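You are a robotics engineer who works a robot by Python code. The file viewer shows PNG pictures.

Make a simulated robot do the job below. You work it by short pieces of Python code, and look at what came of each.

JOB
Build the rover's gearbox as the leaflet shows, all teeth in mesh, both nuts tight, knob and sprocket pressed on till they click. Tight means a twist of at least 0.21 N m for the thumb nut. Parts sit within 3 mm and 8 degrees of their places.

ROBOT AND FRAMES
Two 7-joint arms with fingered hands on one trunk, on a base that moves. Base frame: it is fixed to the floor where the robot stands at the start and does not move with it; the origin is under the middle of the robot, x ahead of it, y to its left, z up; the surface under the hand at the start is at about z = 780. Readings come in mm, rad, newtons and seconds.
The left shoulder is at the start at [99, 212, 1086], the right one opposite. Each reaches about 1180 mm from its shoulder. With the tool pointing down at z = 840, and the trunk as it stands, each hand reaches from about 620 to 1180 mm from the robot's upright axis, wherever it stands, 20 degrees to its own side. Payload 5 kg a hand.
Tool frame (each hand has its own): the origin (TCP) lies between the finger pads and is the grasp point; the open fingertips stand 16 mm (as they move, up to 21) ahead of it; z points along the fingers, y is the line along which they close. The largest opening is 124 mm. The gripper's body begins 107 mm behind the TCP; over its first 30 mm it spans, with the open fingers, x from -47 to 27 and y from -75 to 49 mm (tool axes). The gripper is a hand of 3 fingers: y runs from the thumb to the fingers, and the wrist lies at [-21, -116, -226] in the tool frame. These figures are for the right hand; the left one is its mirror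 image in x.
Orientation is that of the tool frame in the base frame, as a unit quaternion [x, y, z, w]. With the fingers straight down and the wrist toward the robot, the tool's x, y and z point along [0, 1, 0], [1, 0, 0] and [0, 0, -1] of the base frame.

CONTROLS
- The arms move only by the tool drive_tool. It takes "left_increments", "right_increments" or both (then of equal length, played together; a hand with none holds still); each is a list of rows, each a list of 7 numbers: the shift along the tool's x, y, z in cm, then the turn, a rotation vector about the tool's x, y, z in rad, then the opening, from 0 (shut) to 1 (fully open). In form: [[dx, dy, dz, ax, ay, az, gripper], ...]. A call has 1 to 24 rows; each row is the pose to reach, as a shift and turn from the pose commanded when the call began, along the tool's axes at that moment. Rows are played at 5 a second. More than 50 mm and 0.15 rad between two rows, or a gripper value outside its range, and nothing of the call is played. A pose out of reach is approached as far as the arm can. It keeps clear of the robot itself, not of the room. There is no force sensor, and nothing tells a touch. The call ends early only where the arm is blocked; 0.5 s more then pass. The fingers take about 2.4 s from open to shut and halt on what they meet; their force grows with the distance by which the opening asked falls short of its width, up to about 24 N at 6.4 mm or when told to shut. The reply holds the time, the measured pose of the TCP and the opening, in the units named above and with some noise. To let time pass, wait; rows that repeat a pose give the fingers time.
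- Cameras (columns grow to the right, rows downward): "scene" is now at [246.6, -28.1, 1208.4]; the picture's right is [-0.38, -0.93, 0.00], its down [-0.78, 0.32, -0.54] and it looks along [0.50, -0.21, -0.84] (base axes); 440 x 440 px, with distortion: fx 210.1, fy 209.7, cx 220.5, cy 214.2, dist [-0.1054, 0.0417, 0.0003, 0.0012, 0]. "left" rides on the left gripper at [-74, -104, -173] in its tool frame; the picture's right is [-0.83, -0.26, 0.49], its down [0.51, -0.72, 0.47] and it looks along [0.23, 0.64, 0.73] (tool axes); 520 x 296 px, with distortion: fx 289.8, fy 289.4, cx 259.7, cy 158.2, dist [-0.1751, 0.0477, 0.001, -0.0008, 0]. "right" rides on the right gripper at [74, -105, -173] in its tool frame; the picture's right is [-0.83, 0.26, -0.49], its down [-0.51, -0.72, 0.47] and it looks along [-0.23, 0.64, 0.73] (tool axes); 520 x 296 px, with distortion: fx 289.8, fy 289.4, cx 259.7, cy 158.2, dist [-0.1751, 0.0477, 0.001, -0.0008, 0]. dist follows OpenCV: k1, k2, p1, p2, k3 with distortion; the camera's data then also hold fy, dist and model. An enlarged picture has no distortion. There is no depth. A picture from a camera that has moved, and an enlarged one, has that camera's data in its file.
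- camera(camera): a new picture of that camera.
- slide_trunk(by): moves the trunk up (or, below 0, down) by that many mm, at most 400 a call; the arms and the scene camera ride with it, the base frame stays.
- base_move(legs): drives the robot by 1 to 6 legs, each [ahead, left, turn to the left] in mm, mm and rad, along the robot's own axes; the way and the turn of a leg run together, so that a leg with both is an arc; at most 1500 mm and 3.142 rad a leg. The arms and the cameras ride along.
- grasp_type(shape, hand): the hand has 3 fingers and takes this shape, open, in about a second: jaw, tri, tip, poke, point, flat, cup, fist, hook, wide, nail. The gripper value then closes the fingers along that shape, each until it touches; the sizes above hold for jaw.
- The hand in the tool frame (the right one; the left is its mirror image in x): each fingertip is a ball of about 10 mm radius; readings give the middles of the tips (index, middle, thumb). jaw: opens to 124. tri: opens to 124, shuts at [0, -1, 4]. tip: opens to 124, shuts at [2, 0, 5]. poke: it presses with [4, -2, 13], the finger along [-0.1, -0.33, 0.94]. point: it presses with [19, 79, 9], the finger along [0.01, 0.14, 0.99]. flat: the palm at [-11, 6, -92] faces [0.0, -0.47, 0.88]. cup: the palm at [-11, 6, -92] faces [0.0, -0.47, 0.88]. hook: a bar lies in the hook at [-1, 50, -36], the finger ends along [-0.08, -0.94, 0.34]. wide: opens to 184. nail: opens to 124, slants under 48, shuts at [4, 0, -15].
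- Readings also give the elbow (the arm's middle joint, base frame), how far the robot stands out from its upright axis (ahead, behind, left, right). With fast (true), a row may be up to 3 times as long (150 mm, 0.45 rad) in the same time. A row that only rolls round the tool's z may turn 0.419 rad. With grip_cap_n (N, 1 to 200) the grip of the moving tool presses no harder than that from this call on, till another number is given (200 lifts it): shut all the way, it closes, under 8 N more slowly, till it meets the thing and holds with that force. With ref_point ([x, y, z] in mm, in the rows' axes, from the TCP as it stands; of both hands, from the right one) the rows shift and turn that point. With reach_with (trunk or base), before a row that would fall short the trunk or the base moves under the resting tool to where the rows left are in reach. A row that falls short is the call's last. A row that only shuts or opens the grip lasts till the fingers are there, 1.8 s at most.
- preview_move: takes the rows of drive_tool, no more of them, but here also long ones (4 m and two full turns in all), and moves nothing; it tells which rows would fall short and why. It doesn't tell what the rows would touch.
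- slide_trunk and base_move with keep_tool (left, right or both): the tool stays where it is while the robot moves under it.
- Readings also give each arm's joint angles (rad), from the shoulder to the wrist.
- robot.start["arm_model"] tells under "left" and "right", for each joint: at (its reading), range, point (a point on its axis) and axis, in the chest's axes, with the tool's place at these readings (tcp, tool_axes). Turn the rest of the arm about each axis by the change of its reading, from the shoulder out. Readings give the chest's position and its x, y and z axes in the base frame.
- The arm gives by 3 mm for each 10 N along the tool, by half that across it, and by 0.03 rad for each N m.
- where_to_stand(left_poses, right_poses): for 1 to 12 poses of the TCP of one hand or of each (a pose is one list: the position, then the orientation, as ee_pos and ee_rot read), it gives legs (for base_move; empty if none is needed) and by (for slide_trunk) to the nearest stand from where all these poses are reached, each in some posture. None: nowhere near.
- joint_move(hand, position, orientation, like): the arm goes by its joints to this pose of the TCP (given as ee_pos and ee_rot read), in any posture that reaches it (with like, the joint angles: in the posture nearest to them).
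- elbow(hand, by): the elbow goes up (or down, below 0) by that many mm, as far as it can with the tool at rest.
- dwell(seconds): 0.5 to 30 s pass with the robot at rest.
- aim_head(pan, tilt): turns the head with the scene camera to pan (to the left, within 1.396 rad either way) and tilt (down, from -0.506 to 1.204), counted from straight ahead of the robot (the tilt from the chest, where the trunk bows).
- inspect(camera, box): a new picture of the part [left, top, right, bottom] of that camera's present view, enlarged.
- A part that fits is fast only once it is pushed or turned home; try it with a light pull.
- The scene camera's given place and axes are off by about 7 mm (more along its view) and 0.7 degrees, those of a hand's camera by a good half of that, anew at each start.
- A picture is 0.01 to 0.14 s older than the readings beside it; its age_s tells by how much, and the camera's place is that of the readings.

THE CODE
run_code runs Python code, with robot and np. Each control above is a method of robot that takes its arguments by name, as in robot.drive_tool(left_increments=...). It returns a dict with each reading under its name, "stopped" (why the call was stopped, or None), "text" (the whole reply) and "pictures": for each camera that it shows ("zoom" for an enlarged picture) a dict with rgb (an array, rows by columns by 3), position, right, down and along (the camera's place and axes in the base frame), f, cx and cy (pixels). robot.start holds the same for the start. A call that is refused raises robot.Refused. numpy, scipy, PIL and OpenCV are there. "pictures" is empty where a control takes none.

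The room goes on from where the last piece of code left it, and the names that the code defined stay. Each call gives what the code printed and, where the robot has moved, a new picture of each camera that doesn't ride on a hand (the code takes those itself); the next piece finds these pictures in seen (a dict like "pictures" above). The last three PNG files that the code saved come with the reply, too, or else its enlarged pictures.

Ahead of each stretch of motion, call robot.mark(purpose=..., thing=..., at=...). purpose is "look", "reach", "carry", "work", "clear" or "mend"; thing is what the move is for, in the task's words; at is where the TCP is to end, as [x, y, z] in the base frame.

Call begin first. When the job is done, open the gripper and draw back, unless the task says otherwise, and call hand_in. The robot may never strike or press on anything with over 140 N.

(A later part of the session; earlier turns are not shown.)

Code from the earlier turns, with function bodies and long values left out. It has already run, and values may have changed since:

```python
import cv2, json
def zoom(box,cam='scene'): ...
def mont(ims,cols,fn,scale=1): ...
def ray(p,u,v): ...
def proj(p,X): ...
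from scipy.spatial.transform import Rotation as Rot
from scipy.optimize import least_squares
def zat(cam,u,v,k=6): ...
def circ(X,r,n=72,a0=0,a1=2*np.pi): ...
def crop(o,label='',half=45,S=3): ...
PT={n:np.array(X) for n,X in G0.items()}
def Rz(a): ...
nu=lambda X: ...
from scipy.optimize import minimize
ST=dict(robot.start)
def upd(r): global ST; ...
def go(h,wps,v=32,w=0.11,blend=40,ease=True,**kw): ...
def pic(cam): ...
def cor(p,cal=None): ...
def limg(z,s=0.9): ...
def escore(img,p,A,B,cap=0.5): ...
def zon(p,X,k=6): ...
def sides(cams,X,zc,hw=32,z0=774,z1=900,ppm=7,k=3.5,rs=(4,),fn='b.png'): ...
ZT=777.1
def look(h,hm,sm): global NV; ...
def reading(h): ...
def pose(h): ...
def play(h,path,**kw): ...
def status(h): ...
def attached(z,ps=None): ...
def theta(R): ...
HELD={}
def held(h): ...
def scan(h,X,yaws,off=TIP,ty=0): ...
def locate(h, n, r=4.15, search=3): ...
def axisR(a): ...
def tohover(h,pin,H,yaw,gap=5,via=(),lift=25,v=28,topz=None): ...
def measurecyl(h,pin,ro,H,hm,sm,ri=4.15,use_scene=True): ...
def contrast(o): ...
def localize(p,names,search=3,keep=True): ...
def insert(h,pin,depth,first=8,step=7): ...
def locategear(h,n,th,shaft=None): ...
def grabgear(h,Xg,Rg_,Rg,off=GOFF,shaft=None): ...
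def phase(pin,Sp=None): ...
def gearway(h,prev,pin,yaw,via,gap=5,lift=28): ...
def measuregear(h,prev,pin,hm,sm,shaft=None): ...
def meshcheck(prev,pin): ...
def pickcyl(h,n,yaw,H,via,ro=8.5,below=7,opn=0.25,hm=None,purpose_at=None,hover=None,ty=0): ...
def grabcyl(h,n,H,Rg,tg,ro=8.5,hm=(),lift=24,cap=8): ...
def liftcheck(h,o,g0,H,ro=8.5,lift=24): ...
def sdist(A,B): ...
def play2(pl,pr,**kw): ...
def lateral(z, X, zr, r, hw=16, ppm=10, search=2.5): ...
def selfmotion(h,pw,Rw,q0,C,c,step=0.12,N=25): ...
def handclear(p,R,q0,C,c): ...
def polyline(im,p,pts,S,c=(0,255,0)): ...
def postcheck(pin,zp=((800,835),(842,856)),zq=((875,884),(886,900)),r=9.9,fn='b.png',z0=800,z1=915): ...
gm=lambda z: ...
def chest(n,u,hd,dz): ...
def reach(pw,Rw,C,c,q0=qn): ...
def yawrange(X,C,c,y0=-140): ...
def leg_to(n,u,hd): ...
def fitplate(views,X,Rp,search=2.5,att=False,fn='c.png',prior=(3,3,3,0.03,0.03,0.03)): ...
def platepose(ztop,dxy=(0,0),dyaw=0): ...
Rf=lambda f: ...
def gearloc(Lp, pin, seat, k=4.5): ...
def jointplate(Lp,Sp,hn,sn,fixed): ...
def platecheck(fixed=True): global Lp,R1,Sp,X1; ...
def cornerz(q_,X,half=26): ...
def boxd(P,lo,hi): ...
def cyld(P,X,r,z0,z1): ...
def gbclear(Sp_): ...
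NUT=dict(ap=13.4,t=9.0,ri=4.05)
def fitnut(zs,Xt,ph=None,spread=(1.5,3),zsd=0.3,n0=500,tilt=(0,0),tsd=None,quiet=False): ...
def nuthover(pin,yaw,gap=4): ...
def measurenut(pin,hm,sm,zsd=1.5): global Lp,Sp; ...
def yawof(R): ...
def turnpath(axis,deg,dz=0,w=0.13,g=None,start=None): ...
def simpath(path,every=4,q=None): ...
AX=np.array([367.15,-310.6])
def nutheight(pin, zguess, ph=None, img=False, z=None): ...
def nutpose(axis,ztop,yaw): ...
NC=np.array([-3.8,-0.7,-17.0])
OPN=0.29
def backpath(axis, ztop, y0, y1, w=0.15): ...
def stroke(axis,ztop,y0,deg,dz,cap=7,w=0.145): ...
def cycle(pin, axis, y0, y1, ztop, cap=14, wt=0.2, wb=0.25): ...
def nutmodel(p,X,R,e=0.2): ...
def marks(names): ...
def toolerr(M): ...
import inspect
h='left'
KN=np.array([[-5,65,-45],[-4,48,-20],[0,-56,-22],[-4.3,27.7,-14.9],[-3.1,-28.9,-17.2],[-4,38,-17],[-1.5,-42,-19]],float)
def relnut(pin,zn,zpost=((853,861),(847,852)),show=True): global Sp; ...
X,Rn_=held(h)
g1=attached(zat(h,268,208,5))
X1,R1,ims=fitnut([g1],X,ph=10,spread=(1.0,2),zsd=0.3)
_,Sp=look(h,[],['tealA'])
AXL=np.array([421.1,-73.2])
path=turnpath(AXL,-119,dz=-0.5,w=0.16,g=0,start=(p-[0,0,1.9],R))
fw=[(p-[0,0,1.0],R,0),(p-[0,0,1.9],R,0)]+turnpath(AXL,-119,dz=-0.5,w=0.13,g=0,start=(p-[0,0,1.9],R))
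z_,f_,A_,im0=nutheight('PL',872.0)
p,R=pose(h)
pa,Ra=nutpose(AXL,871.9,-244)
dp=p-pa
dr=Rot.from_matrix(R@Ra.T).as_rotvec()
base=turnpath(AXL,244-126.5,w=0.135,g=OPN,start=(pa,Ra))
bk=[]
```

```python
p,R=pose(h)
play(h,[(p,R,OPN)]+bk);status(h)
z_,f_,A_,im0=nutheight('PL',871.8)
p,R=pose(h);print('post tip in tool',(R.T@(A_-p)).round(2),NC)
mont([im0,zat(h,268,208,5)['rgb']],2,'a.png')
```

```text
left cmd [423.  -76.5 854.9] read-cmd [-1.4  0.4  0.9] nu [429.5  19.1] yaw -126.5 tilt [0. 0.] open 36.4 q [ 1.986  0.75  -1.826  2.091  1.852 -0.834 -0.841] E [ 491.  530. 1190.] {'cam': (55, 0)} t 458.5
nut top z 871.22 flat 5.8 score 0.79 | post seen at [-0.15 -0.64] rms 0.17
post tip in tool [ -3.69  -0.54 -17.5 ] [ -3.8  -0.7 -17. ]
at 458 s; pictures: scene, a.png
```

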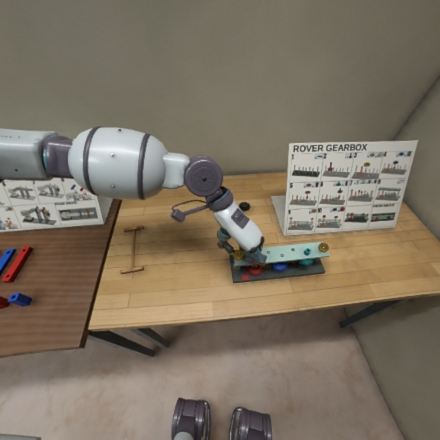

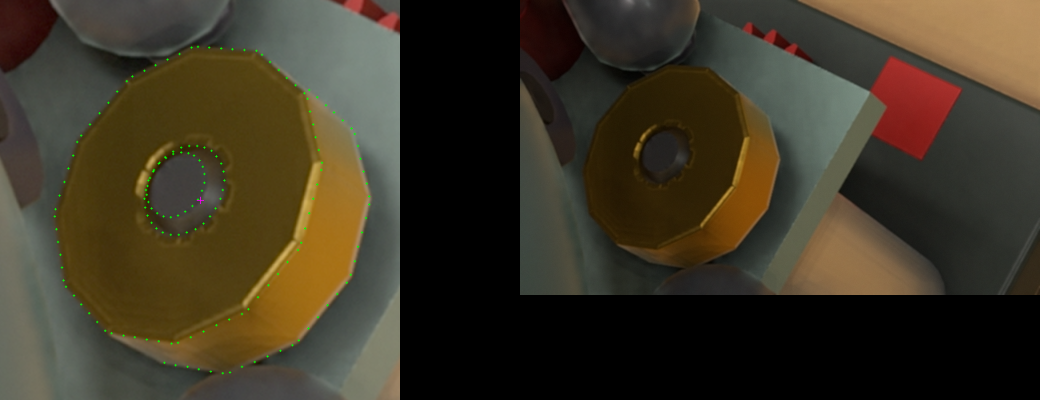

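```python
AXL=np.array([420.8,-73.3]);zt=871.6;ims=[];ZL=[]
for i in range(4):
    z_,f_,A_,im_=cycle('PL',AXL,-126.5,-246.5,zt);zt-=0.42;ims.append(im_);ZL.append(z_)
    if ST.get('stopped'): break
status(h);mont(ims,4,'a.png')
```

```text
nut top z 871.09 flat 8.8 score 0.77 | post seen at [-1.36 -0.38] rms 0.15
   held at 22.1 t 466.0 q [2.075, 0.726, -1.927, 2.084, 1.915, -0.773, -0.878] E 1218.4
nut top z 870.75 flat 11.7 score 0.79 | post seen at [-1.24 -1.03] rms 0.12
   held at 19.4 t 473.5 q [2.084, 0.73, -1.934, 2.093, 1.908, -0.763, -0.871] E 1219.5
nut top z 869.86 flat 5.9 score 0.76 | post seen at [-0.77 -0.79] rms 0.18
   held at 19.8 t 480.8 q [2.079, 0.73, -1.929, 2.089, 1.909, -0.768, -0.871] E 1215.0
nut top z 869.91 flat 28.0 score 0.77 | post seen at [-0.88 -0.75] rms 0.14
   held at 20.2 t 488.3 q [2.053, 0.73, -1.913, 2.084, 1.895, -0.78, -0.869] E 1213.3
left cmd [422.7 -76.6 852.9] read-cmd [-0.1  1.8 -0.9] nu [429.2  18.9] yaw -126.5 tilt [0. 0.] open 35.9 q [ 2.053  0.73  -1.913  2.084  1.895 -0.78  -0.869] E [ 495.  522. 1215.] {'cam': (57, 0)} t 488.3
at 488 s; pictures: scene, a.png
```

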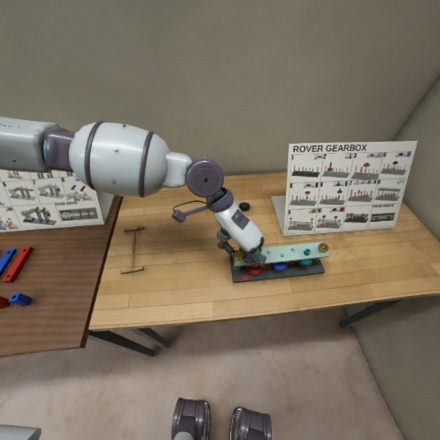

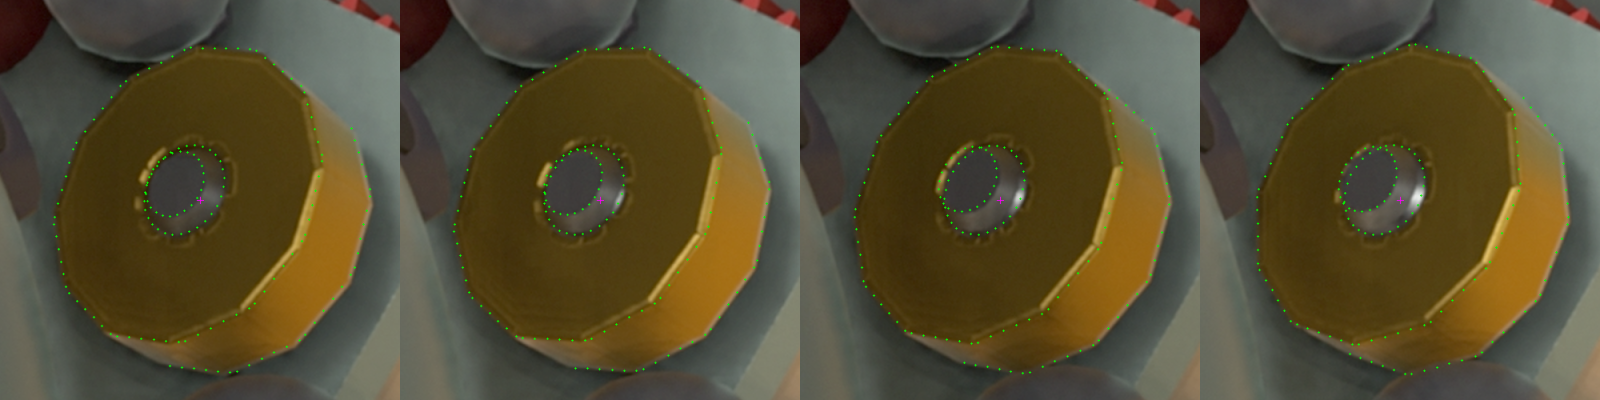

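```python
AXL=np.array([420.4,-73.4]);ims=[];NUT['bore']=False
for i in range(5):
    z_,f_,A_,im_=cycle('PL',AXL,-126.5,-246.5,zt);zt-=0.42;ims.append(im_);ZL.append(z_)
    if z_<867.3: break
status(h);mont(ims,4,'a.png');print(zt)
```

```text
nut top z 869.65 flat 9.1 score 0.79 | post seen at [-0.95 -0.16] rms 0.09
   held at 21.4 t 495.3 q [2.072, 0.73, -1.918, 2.089, 1.899, -0.78, -0.86] E 1213.2
nut top z 869.19 flat 4.9 score 0.80 | post seen at [-1.17 -0.75] rms 0.11
   held at 20.7 t 502.7 q [2.054, 0.73, -1.908, 2.084, 1.892, -0.785, -0.86] E 1210.0
nut top z 868.77 flat 26.2 score 0.76 | post seen at [-1.26 -0.14] rms 0.11
   held at 21.2 t 510.2 q [2.058, 0.73, -1.913, 2.086, 1.895, -0.78, -0.867] E 1212.4
nut top z 868.28 flat 7.5 score 0.78 | post seen at [-0.97 -1.04] rms 0.13
   held at 20.7 t 517.7 q [2.053, 0.731, -1.911, 2.086, 1.897, -0.778, -0.871] E 1214.6
nut top z 867.86 flat 4.7 score 0.78 | post seen at [-1.19 -1.26] rms 0.13
   held at 19.3 t 525.0 q [2.051, 0.731, -1.909, 2.084, 1.895, -0.782, -0.873] E 1213.0
left cmd [422.3 -76.7 852.2] read-cmd [-0.   1.4 -0.8] nu [428.9  18.7] yaw -126.5 tilt [0. 0.] open 35.5 q [ 2.051  0.731 -1.909  2.084  1.895 -0.782 -0.873] E [ 495.  522. 1212.] {'cam': (57, 0)} t 525.0
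867.8200000000004
at 525 s; pictures: scene, a.png
```

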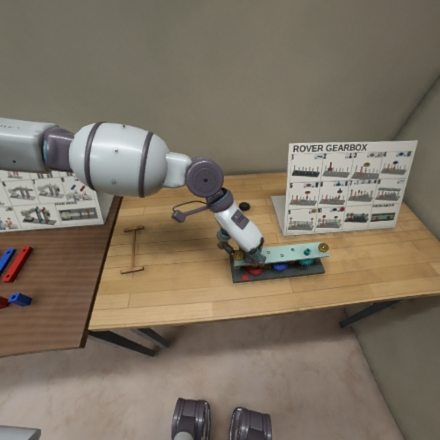

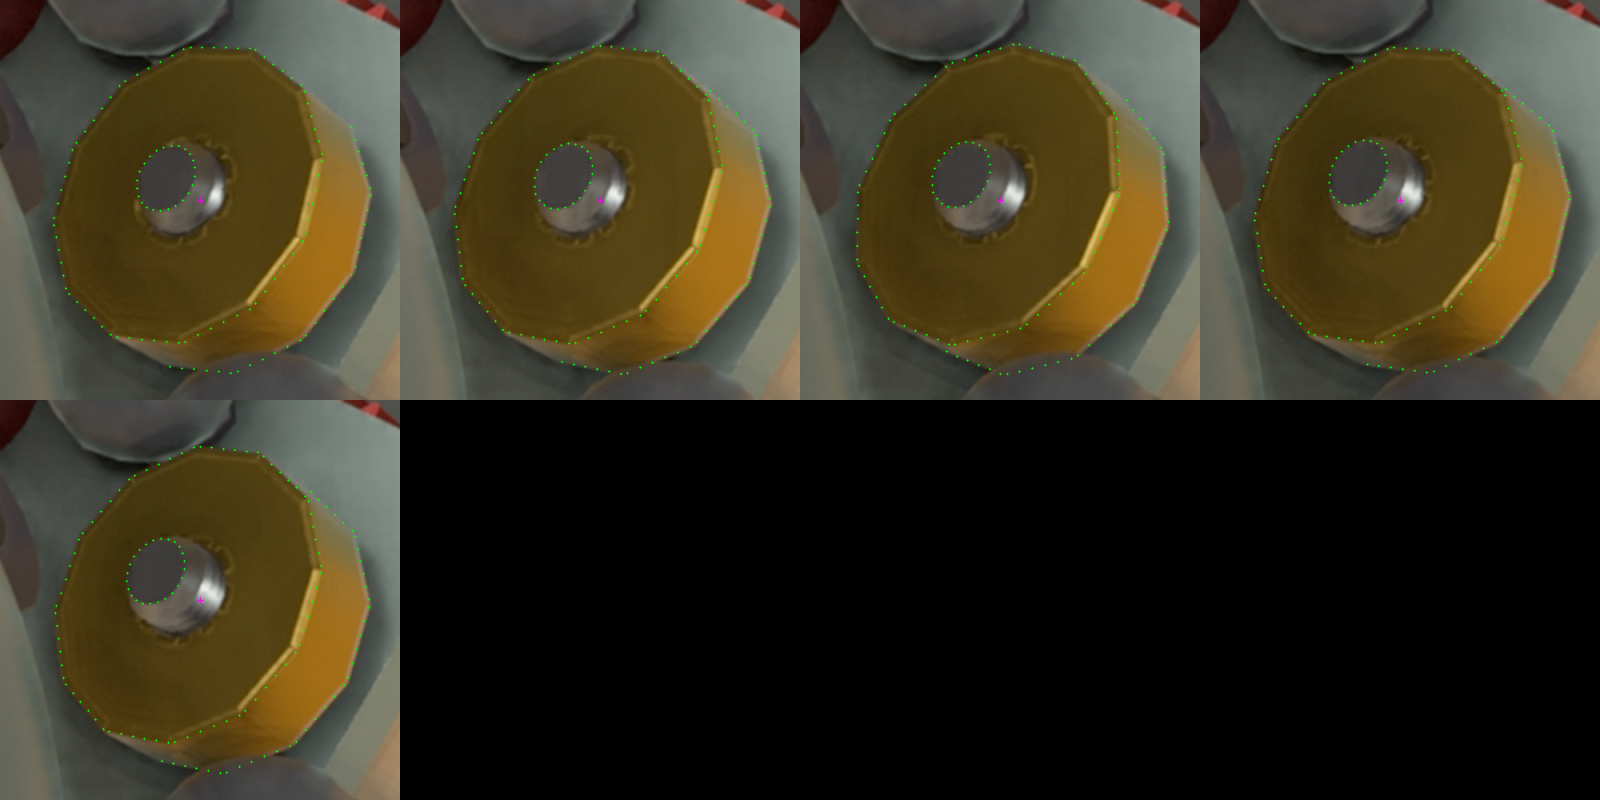

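```python
AXL=np.array([420.2,-73.5]);ims=[]
for i in range(2):
    z_,f_,A_,im_=cycle('PL',AXL,-126.5,-246.5,zt);zt-=0.42;ims.append(im_);ZL.append(z_)
    if z_<867.15: break
status(h);mont(ims,4,'a.png');print(zt)
```

```text
nut top z 867.48 flat 27.3 score 0.75 | post seen at [-0.9  -1.49] rms 0.12
   held at 20.2 t 532.3 q [2.053, 0.733, -1.908, 2.087, 1.89, -0.784, -0.862] E 1209.0
nut top z 867.06 flat 9.4 score 0.77 | post seen at [-1.12 -1.75] rms 0.12
   held at 20.4 t 539.7 q [2.051, 0.731, -1.908, 2.087, 1.885, -0.785, -0.86] E 1209.7
left cmd [422.1 -76.8 852.2] read-cmd [ 0.8  1.7 -0.4] nu [428.7  18.6] yaw -126.5 tilt [0. 0.] open 36.8 q [ 2.051  0.731 -1.908  2.087  1.885 -0.785 -0.86 ] E [ 495.  522. 1211.] {'cam': (56, 0)} t 539.7
866.9800000000005
at 540 s; pictures: scene, a.png
```

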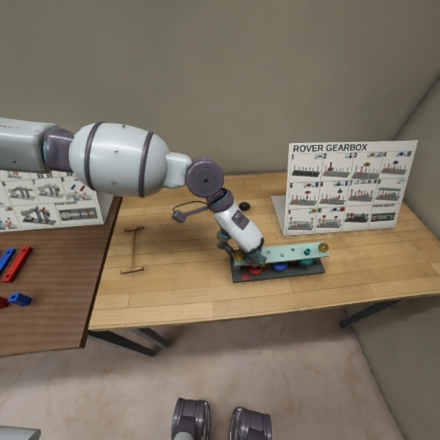

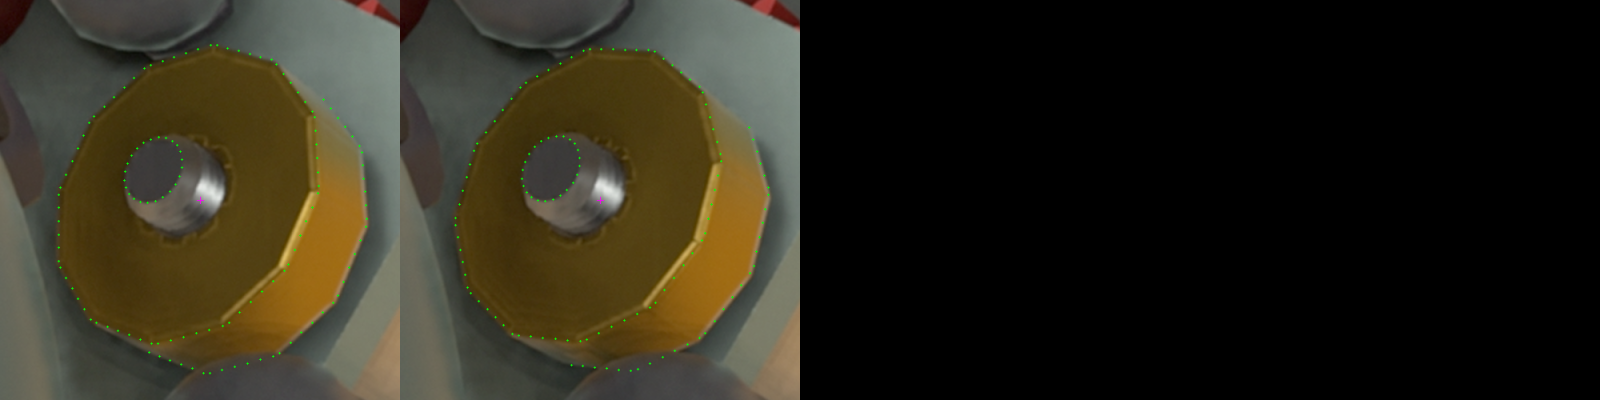

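```python
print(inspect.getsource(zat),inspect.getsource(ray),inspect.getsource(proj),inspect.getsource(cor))
TILES=[(420,60),(420,150),(420,240),(340,50)]
def snap():
    T=[attached(zat(h,u,v,3)) for u,v in TILES];zp=attached(zat(h,268,208,5))
    return dict(T=T,zp=zp,pose=pose(h),q=np.array(ST['left_joint angles']))
S0=snap()
mont([t['rgb'] for t in S0['T']],2,'a.png');mont([pic(h)['rgb']],1,'b.png',2.0)
```

```text
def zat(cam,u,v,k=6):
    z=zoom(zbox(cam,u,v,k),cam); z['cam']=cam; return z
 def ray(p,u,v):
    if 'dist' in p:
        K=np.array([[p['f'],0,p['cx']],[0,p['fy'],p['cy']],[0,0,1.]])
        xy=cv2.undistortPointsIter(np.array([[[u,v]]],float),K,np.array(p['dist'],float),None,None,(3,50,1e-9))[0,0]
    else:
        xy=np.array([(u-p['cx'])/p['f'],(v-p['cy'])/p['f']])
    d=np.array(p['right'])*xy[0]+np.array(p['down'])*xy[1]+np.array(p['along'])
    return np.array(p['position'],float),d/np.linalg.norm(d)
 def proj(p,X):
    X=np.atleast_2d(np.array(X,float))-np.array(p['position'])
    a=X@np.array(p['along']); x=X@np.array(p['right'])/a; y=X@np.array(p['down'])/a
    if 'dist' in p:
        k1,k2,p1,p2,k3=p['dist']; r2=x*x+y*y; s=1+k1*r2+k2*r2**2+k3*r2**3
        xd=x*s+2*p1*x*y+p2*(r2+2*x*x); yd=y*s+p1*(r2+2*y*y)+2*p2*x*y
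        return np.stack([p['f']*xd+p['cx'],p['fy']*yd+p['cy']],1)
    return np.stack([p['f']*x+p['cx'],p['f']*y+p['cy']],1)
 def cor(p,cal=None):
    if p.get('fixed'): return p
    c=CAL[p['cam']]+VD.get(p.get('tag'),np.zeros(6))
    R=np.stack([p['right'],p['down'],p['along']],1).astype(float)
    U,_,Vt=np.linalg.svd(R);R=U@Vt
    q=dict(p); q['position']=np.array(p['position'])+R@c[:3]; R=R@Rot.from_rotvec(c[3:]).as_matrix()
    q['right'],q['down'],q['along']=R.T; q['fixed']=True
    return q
at 540 s; pictures: a.png, b.png
```

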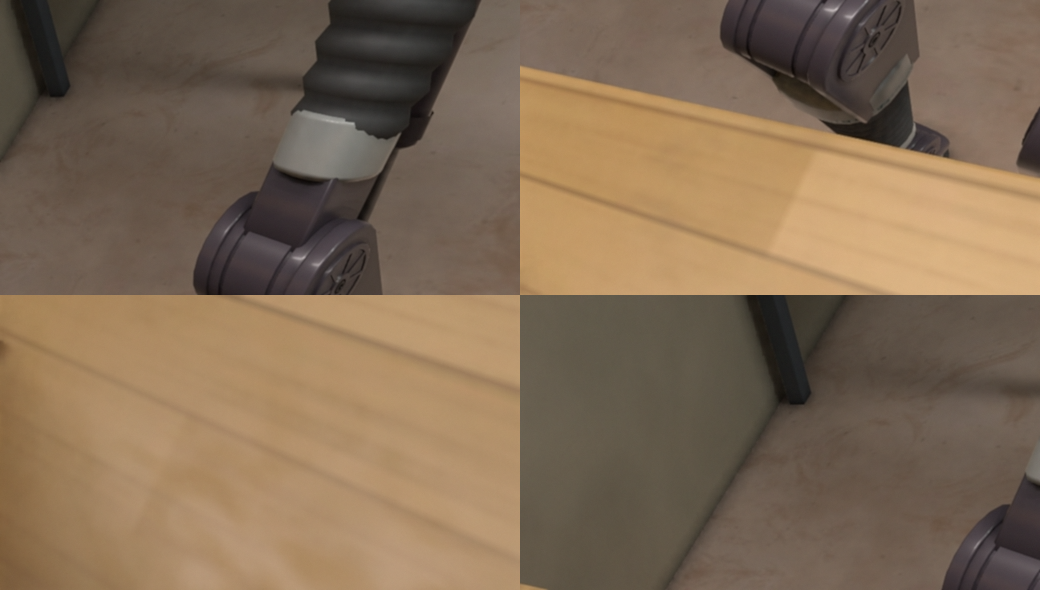

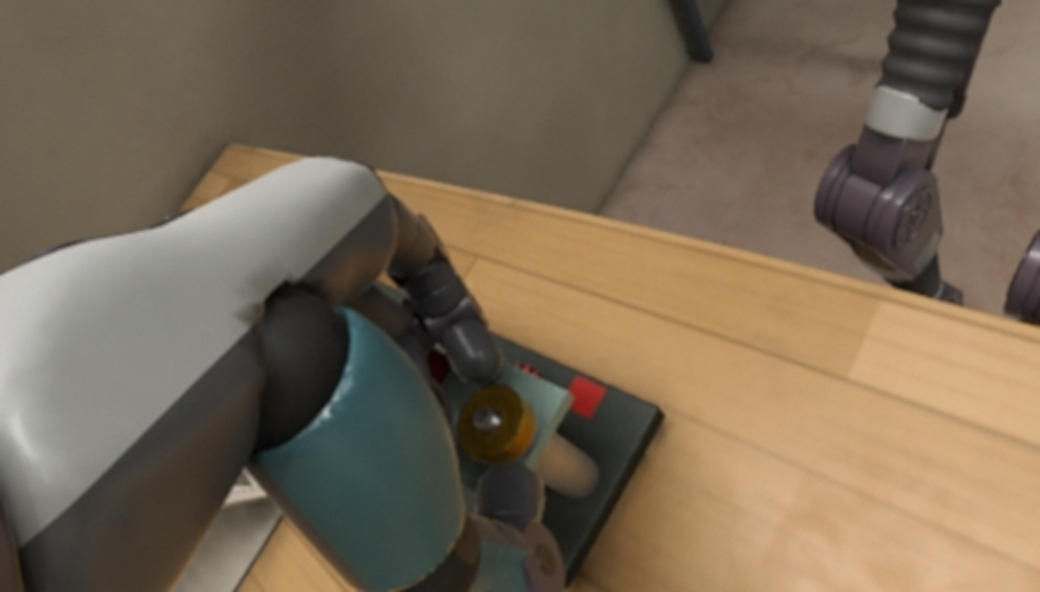

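```python
AXL=np.array([420.2,-73.7])
p_,R_=nutpose(AXL,867.0,-126.5);p_[2]=851.4
play(h,[(p_,R_,OPN),(p_,R_,0),(p_,R_,0)],grip_cap_n=200)
ims=[];LOG=[]
def nl():
    z_,f_,A_,im_=nutheight('PL',866.9);p,R=pose(h);ims.append(im_)
    y=yawof(R);LOG.append((y,f_,z_));print('   yaw %.1f'%y,'flat-hand %.1f'%((f_-(y-12.8)+15)%30-15),'open',ST['left_opening'],ST['left_fingertips'][0],ST['left_fingertips'][2],'read-cmd',(reading(h)[0]-p).round(1),np.degrees(Rot.from_matrix(reading(h)[1]@R.T).as_rotvec()).round(2))
nl()
play(h,turnpath(AXL,-24,dz=0,w=0.09,g=0),grip_cap_n=200);nl()
mont(ims,4,'a.png')
```

```text
nut top z 866.99 flat 3.9 score 0.58 | post seen at [-0.95 -1.91] rms 0.13
   yaw -126.5 flat-hand -6.8 open 19.5 [-6.0, 16.9, -15.3] [-1.9, -20.1, -16.4] read-cmd [ 0.6  2.1 -0.1] [-0.05 -0.1   0.27]
nut top z 866.70 flat 20.6 score 0.27 | post seen at [2.35 2.91] rms 0.14
   yaw -150.5 flat-hand 3.9 open 19.3 [-6.8, 19.3, -14.6] [-2.5, -20.8, -16.9] read-cmd [ 0.2  0.8 -0.8] [-0.25  0.04  0.23]
at 543 s; pictures: scene, a.png
```

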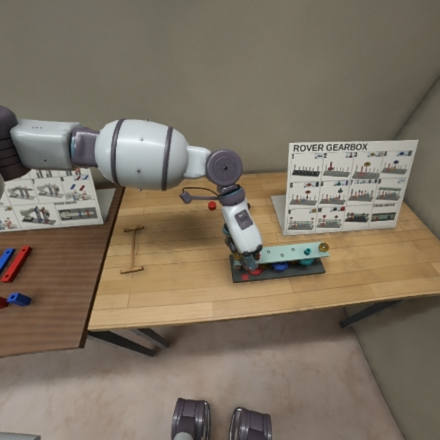

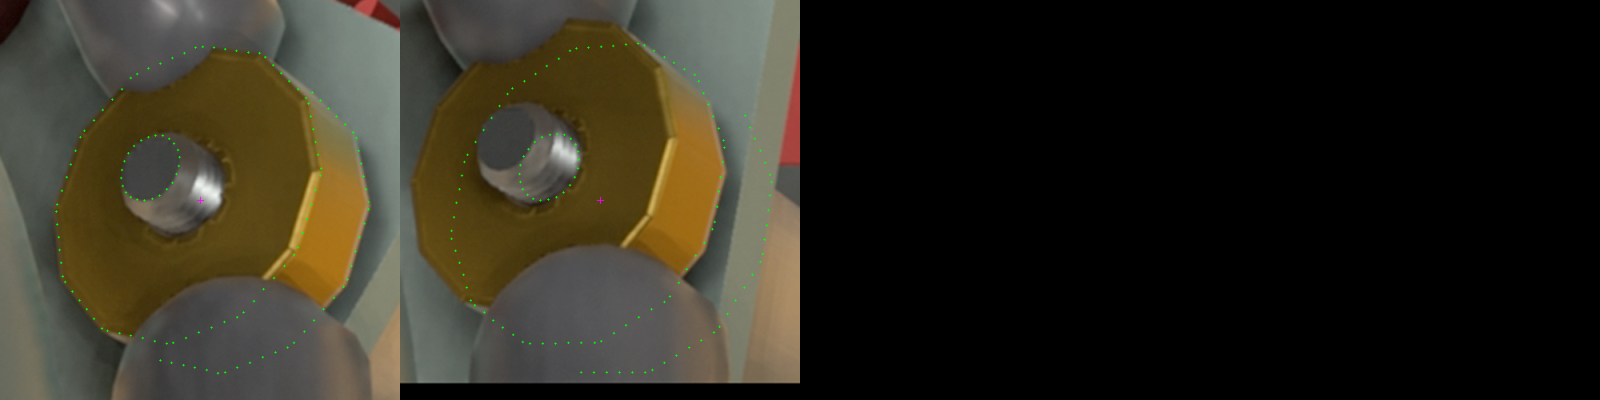

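```python
def nutfix(ztop=866.9,z=None,axis=None):
    z=z or attached(zat(h,268,208,5));p=cor(z);I=limg(z,0.9);A0=AXL if axis is None else axis
    def sc(x,e=0.2):
        A_,B_=nutmodel(p,np.r_[A0+x[:2],ztop],Rz(np.radians(x[2])),e)
        return -escore(I,p,A_,B_,cap=0.35)-0.25*escore(I,p,circ(np.r_[A0+x[:2],872.4],3-e,24),circ(np.r_[A0+x[:2],872.4],3+e,24),cap=0.35)
    G=sorted([(sc(np.array([a,b,c_]),0.5),a,b,c_) for a in np.arange(-4.2,4.3,0.7) for b in np.arange(-4.2,4.3,0.7) for c_ in range(0,30,6)])
    fs=[minimize(sc,np.array(g[1:],float),method='Nelder-Mead',options=dict(xatol=0.005,fatol=1e-5,maxfev=250,initial_simplex=np.array(g[1:],float)+np.r_[np.zeros((1,3)),np.diag([.3,.3,2])])) for g in G[:5]]
    f=min(fs,key=lambda f:f.fun);X=np.r_[A0+f.x[:2],ztop];A_,B_=nutmodel(p,X,Rz(np.radians(f.x[2])));ring=np.vstack([proj(p,(A_+B_)/2),proj(p,circ(np.r_[X[:2],872.4],3,24))]);u,v=proj(p,X-[0,0,3])[0]
    im=cv2.resize(crop(dict(z=dict(z,rgb=np.clip((z['rgb']/255.)**0.7*255,0,255).astype(np.uint8)),u=u,v=v,ring=ring),half=125,S=2),(400,400),interpolation=cv2.INTER_AREA)
    pp,R=pose(h);y=yawof(R)
    print('yaw %.1f flat %.1f flat-hand %.1f score %.2f'%(y,f.x[2]%30,(f.x[2]-(y-12.8)+15)%30-15,-f.fun),'axis off',f.x[:2].round(2),'in tool',(R.T@(X-pp)).round(1),'open',ST['left_opening'],ST['left_fingertips'][0],ST['left_fingertips'][2])
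    return f.x[2]%30,X,im
f_,X_,im=nutfix();ims.append(im);mont(ims,4,'a.png')
```

```text
yaw -150.5 flat 11.0 flat-hand -5.7 score 0.78 axis off [-0.36 -0.65] in tool [ -3.3  -0.2 -15.5] open 19.3 [-6.8, 19.3, -14.6] [-2.5, -20.8, -16.9]
at 543 s; pictures: a.png
```

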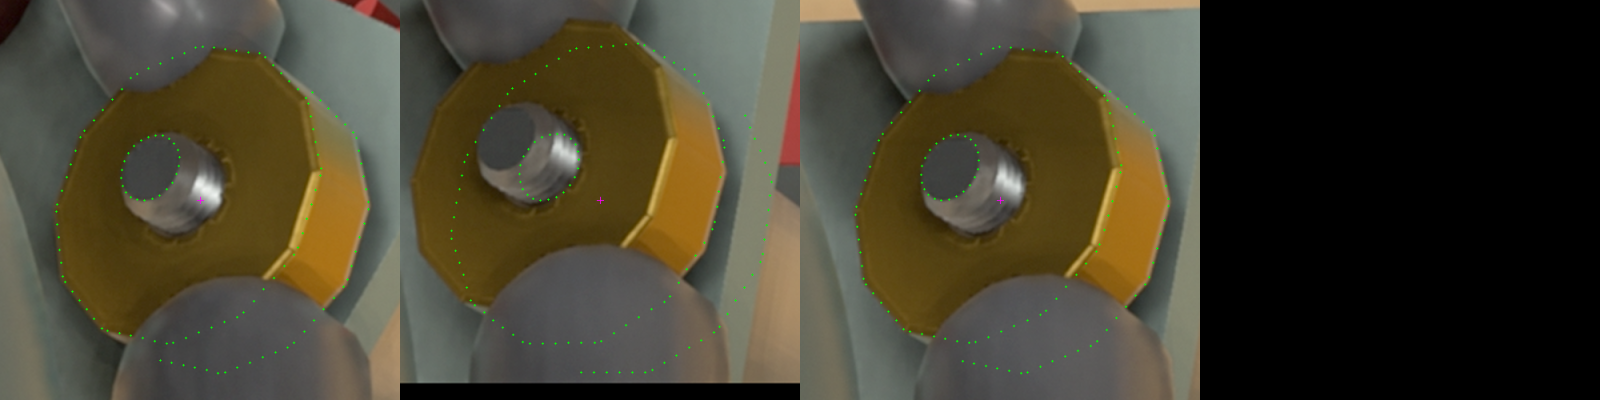

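```python
AXL=np.array([420.0,-73.9]);ims=[]
for i in range(3):
    play(h,turnpath(AXL,-24,dz=0,w=0.09,g=0),grip_cap_n=200);f_,X_,im=nutfix();ims.append(im)
    lag=(f_-(yawof(pose(h)[1])-12.8)+15)%30-15
    if abs(lag+5.7)>3: break
mont(ims,4,'a.png');status(h)
```

```text
yaw 185.5 flat 21.2 flat-hand -1.5 score 0.78 axis off [-0.28 -0.03] in tool [ -3.6  -0.2 -15.5] open 19.3 [-5.1, 19.0, -14.4] [-3.7, -20.9, -16.7]
left cmd [419.1 -77.5 851.4] read-cmd [0.6 1.5 0. ] nu [425.8  17.3] yaw 185.5 tilt [0. 0.] open 19.3 q [ 2.004  0.548 -1.824  1.906  2.1   -1.279 -1.616] E [ 525.  439. 1192.] {'cam': (31, 0)} t 545.0
at 545 s; pictures: scene, a.png
```

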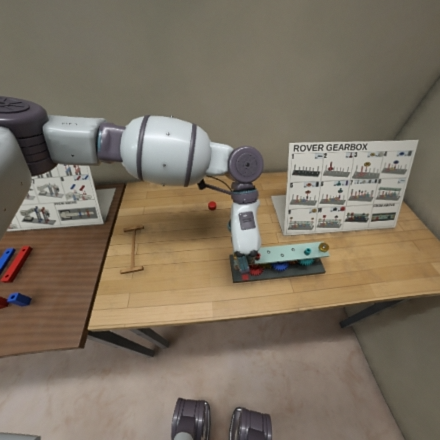

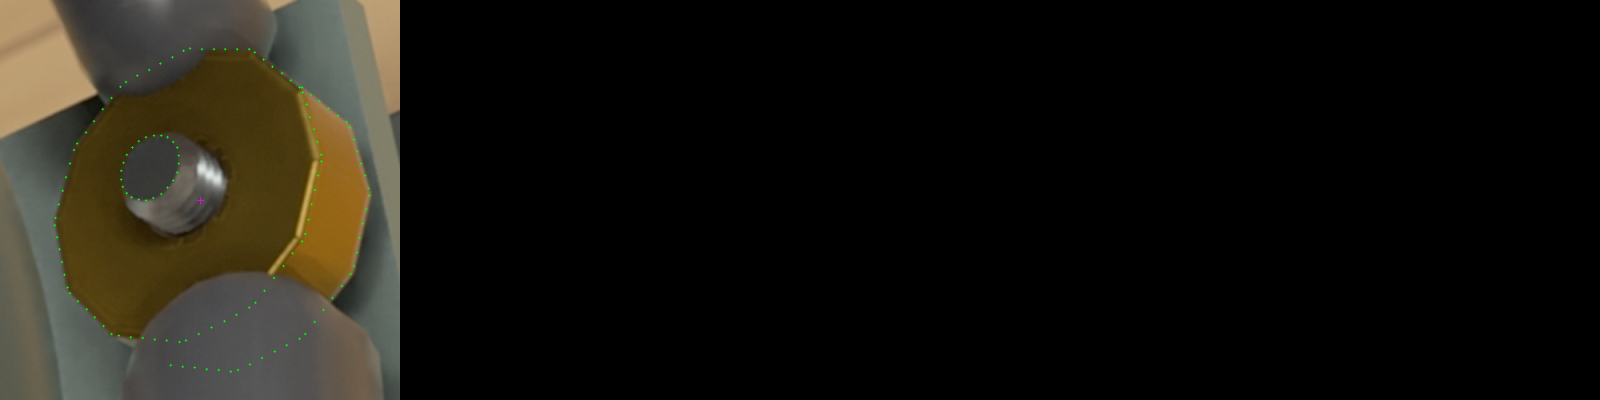

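```python
ims=[]
for i in range(2):
    play(h,turnpath(AXL,-16,dz=0,w=0.07,g=0),grip_cap_n=200);f_,X_,im=nutfix();ims.append(im)
    p,R=pose(h);print('   read-cmd',(reading(h)[0]-p).round(1),np.degrees(Rot.from_matrix(reading(h)[1]@R.T).as_rotvec()).round(2))
mont(ims,4,'a.png');status(h);mont([pic(h)['rgb']],1,'b.png',2.0)
```

```text
yaw 169.5 flat 7.3 flat-hand 0.6 score 0.79 axis off [-0.11  0.33] in tool [ -3.9  -0.2 -15.5] open 19.2 [-5.1, 19.3, -13.9] [-3.8, -23.1, -16.9]
   read-cmd [ 0.4  0.4 -1.5] [-0.09  0.35  0.71]
yaw 153.5 flat 26.9 flat-hand 6.2 score 0.82 axis off [0.34 0.51] in tool [ -4.3  -0.4 -15.5] open 19.2 [-5.1, 19.3, -13.9] [-6.0, -22.0, -16.5]
   read-cmd [-0.   1.2 -0.1] [-0.36 -0.04  0.59]
left cmd [417.3 -76.5 851.4] read-cmd [-0.   1.2 -0.1] nu [423.9  17.9] yaw 153.5 tilt [0. 0.] open 19.2 q [ 2.016  0.417 -1.84   1.866  2.047 -1.545 -1.988] E [ 535.  377. 1196.] {'cam': (35, 0)} t 548.1
at 548 s; pictures: scene, a.png, b.png
```

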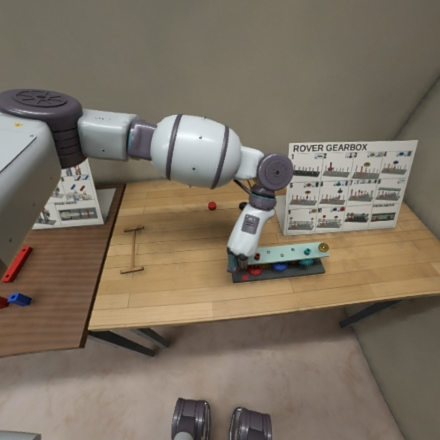

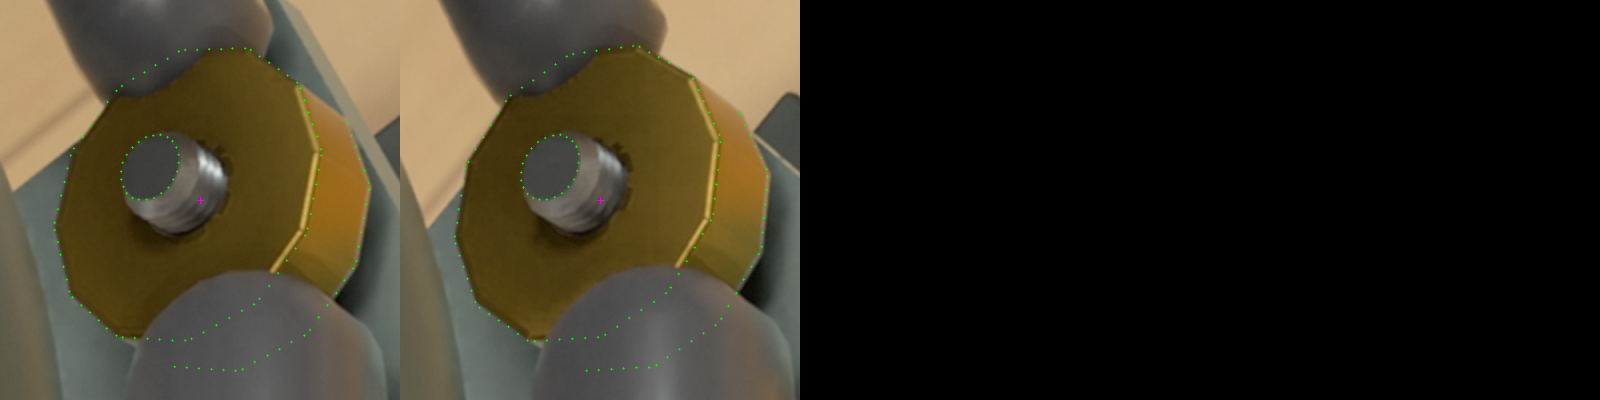

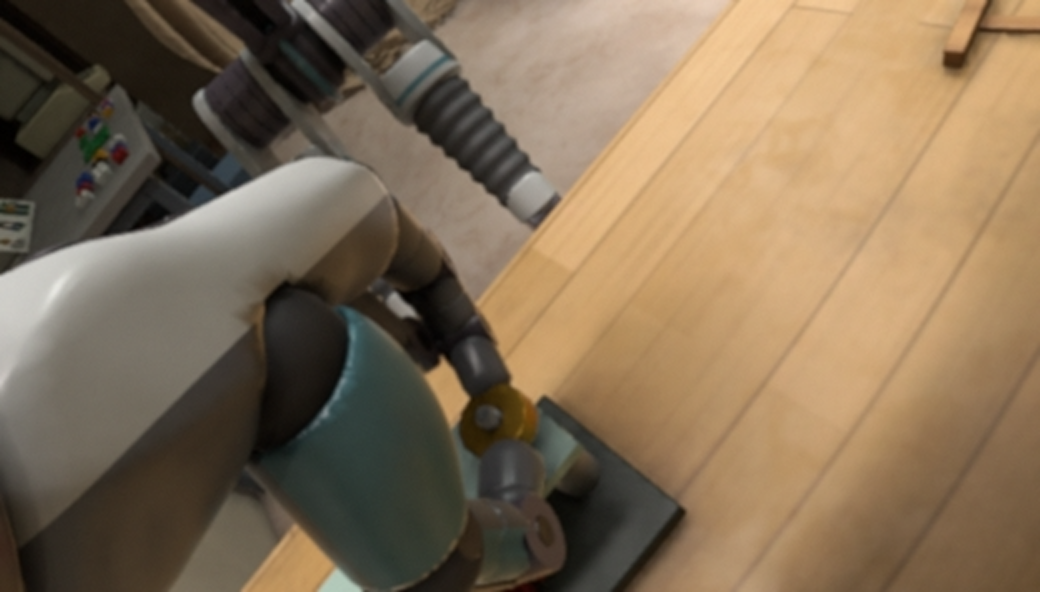

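```python
ims=[]
for i in range(1):
    play(h,turnpath(AXL,-14,dz=0,w=0.07,g=0),grip_cap_n=200);f_,X_,im=nutfix();ims.append(im)
    p,R=pose(h);print('   read-cmd',(reading(h)[0]-p).round(1),np.degrees(Rot.from_matrix(reading(h)[1]@R.T).as_rotvec()).round(2))
mont(ims,4,'a.png');status(h);mont([pic(h)['rgb']],1,'b.png',2.0)
```

```text
yaw 139.5 flat 17.4 flat-hand 10.7 score 0.83 axis off [0.35 0.05] in tool [ -4.   -0.6 -15.5] open 19.3 [-5.1, 19.3, -13.9] [-6.0, -22.0, -16.5]
   read-cmd [-0.9  1.7 -0.6] [-0.22  0.29  1.11]
left cmd [416.8 -75.7 851.4] read-cmd [-0.9  1.7 -0.6] nu [423.2  18.5] yaw 139.5 tilt [0. 0.] open 19.3 q [ 2.025  0.37  -1.854  1.871  2.    -1.637 -2.145] E [ 537.  355. 1200.] {'cam': (43, 0)} t 549.4
at 549 s; pictures: scene, a.png, b.png
```

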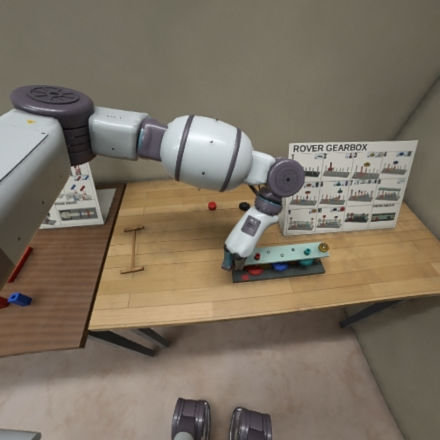

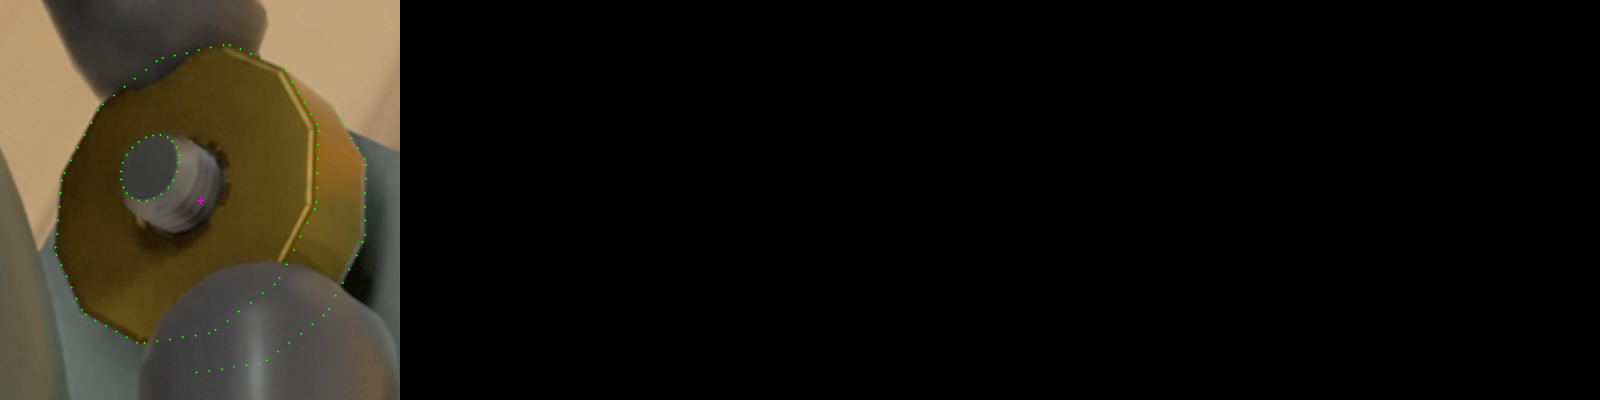

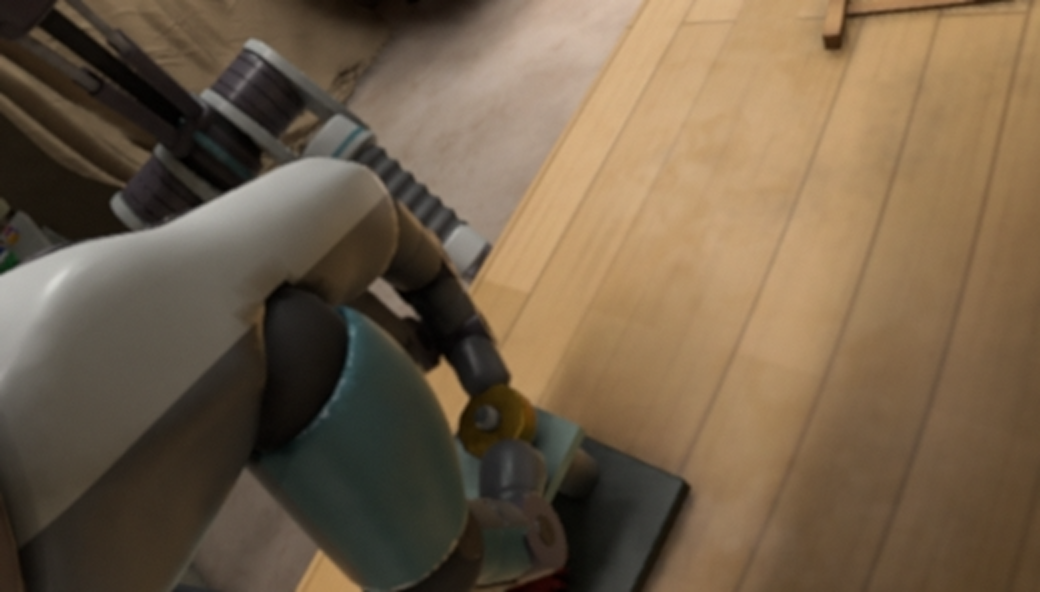

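```python
TILES=[(430,50),(430,148),(430,246),(330,50),(330,140),(200,30)]
def rots(n=12):
    out=[]
    for i in range(n):
        r=robot.camera(camera='left');upd(r);out.append(np.r_[reading(h)[0]-pose(h)[0],np.degrees(Rot.from_matrix(reading(h)[1]@pose(h)[1].T).as_rotvec())])
    out=np.array(out);print('mean',out.mean(0).round(2),'sd',out.std(0).round(2));return out.mean(0)
SA=snap();ra=rots()
p,R=pose(h);play(h,[(p,R,OPN),(p,R,OPN)])
SB=snap();rb=rots();f_,X_,im=nutfix()
def springback(SA,SB):
    P3=[];UV=[];CAMS=[];vis=[]
    for a,b in zip(SA['T'],SB['T']):
        ga,gb=[cv2.GaussianBlur(cv2.cvtColor(t['rgb'],cv2.COLOR_RGB2GRAY).astype(np.float32),(0,0),1.2) for t in(a,b)]
        ga,gb=[np.clip(128+600*(np.log(g+10)-cv2.GaussianBlur(np.log(g+10),(0,0),12)),0,255).astype(np.uint8) for g in(ga,gb)]
        f0=cv2.goodFeaturesToTrack(ga,60,0.02,18,blockSize=15)
        f1,st,er=cv2.calcOpticalFlowPyrLK(ga,gb,f0,None,winSize=(41,41),maxLevel=2)
        im=a['rgb'].copy()
        for x0,x1,s in zip(f0[:,0],f1[:,0],st[:,0]):
            if not s or min(x0[0],x0[1],ga.shape[1]-x0[0],ga.shape[0]-x0[1])<22: continue
            o,d=ray(a,*x0)
            if d[2]>-0.05: continue
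            X=o+d*(ZT-o[2])/d[2]
            if nu(X)[0]<285: X=o+d*(0-o[2])/d[2]
            P3.append(X);UV.append(x1);CAMS.append(b);cv2.line(im,tuple(np.int32(x0)),tuple(np.int32(x0+3*(x1-x0))),(0,255,0),1);cv2.circle(im,tuple(np.int32(x0)),2,(255,0,0),-1)
        vis.append(im)
    _,Xa,_=nutfix(z=SA['zp']);_,Xb,_=nutfix(z=SB['zp']);p=SB['pose'][0]
    def res(x):
        Q=Rot.from_rotvec(np.radians(x[3:])).as_matrix()
        r=[proj(c_,p+Q.T@(X-p-x[:3]))[0]-uv for X,uv,c_ in zip(P3,UV,CAMS)]
        return np.r_[np.concatenate(r)/0.4,5*(proj(SB['zp'],p+Q.T@(Xa-p-x[:3]))[0]-proj(SB['zp'],Xb)[0])/0.5,x[:3]/3]
    f=least_squares(res,np.zeros(6),loss='cauchy');r=np.abs(f.fun[:-5]).reshape(-1,2).max(1)
    print('moved',f.x[:3].round(2),'turned deg',f.x[3:].round(3),'inliers',(r<2).sum(),'of',len(r),'-> twist %.2f N m'%(np.radians(abs(f.x[5]))/0.03));mont(vis,3,'a.png');return f.x
x=springback(SA,SB)
```

```text
mean [-0.89  1.73 -0.6  -0.22  0.29  1.11] sd [0. 0. 0. 0. 0. 0.]
mean [ 0.21  1.33 -1.3  -0.25  0.04  0.28] sd [0. 0. 0. 0. 0. 0.]
yaw 139.5 flat 14.7 flat-hand 8.0 score 1.04 axis off [-0.54  0.51] in tool [ -3.5   0.3 -15.5] open 37.6 [-3.9, 28.2, -15.4] [-3.0, -29.4, -16.0]
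yaw 139.5 flat 17.4 flat-hand 10.7 score 0.83 axis off [0.35 0.05] in tool [ -4.   -0.6 -15.5] open 37.6 [-3.9, 28.2, -15.4] [-3.0, -29.4, -16.0]
yaw 139.5 flat 17.2 flat-hand 10.5 score 1.04 axis off [-0.74  0.49] in tool [ -3.4   0.4 -15.5] open 37.6 [-3.9, 28.2, -15.4] [-3.0, -29.4, -16.0]
moved [ 0.31 -0.01 -0.97] turned deg [ 0.029 -0.127 -0.734] inliers 69 of 132 -> twist 0.43 N m
at 551 s; pictures: scene, a.png
```

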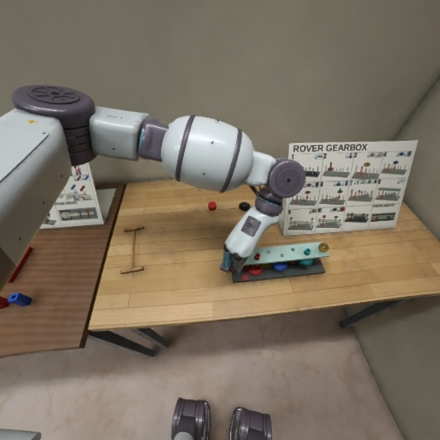

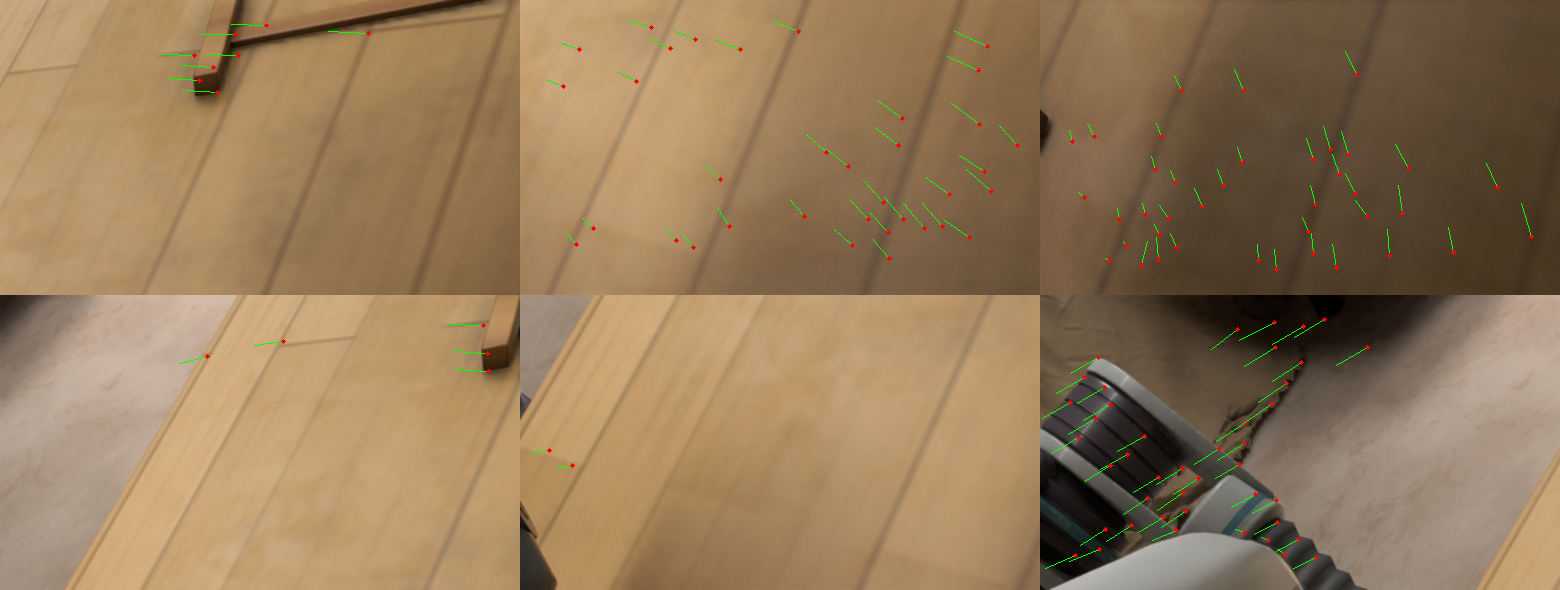

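```python
Sp=pic('scene')
ims=[zoom(b,'scene')['rgb'] for b in ([310,186,372,226],[335,186,400,228],[285,190,345,232])]
print([i.shape for i in ims])
a=zat('scene',332,213,6)['rgb'];b=zat('scene',375,210,6)['rgb']
mont([cv2.resize(a,None,fx=1.9,fy=1.9,interpolation=cv2.INTER_CUBIC),cv2.resize(b,None,fx=1.9,fy=1.9,interpolation=cv2.INTER_CUBIC)],2,'a.png')
a=zat('scene',228,205,6)['rgb'];b=zat('scene',282,255,6)['rgb']
mont([cv2.resize(a,None,fx=1.9,fy=1.9,interpolation=cv2.INTER_CUBIC),cv2.resize(b,None,fx=1.9,fy=1.9,interpolation=cv2.INTER_CUBIC)],2,'b.png')
```

```text
[(440, 440, 3), (440, 440, 3), (440, 440, 3)]
at 551 s; pictures: a.png, b.png
```

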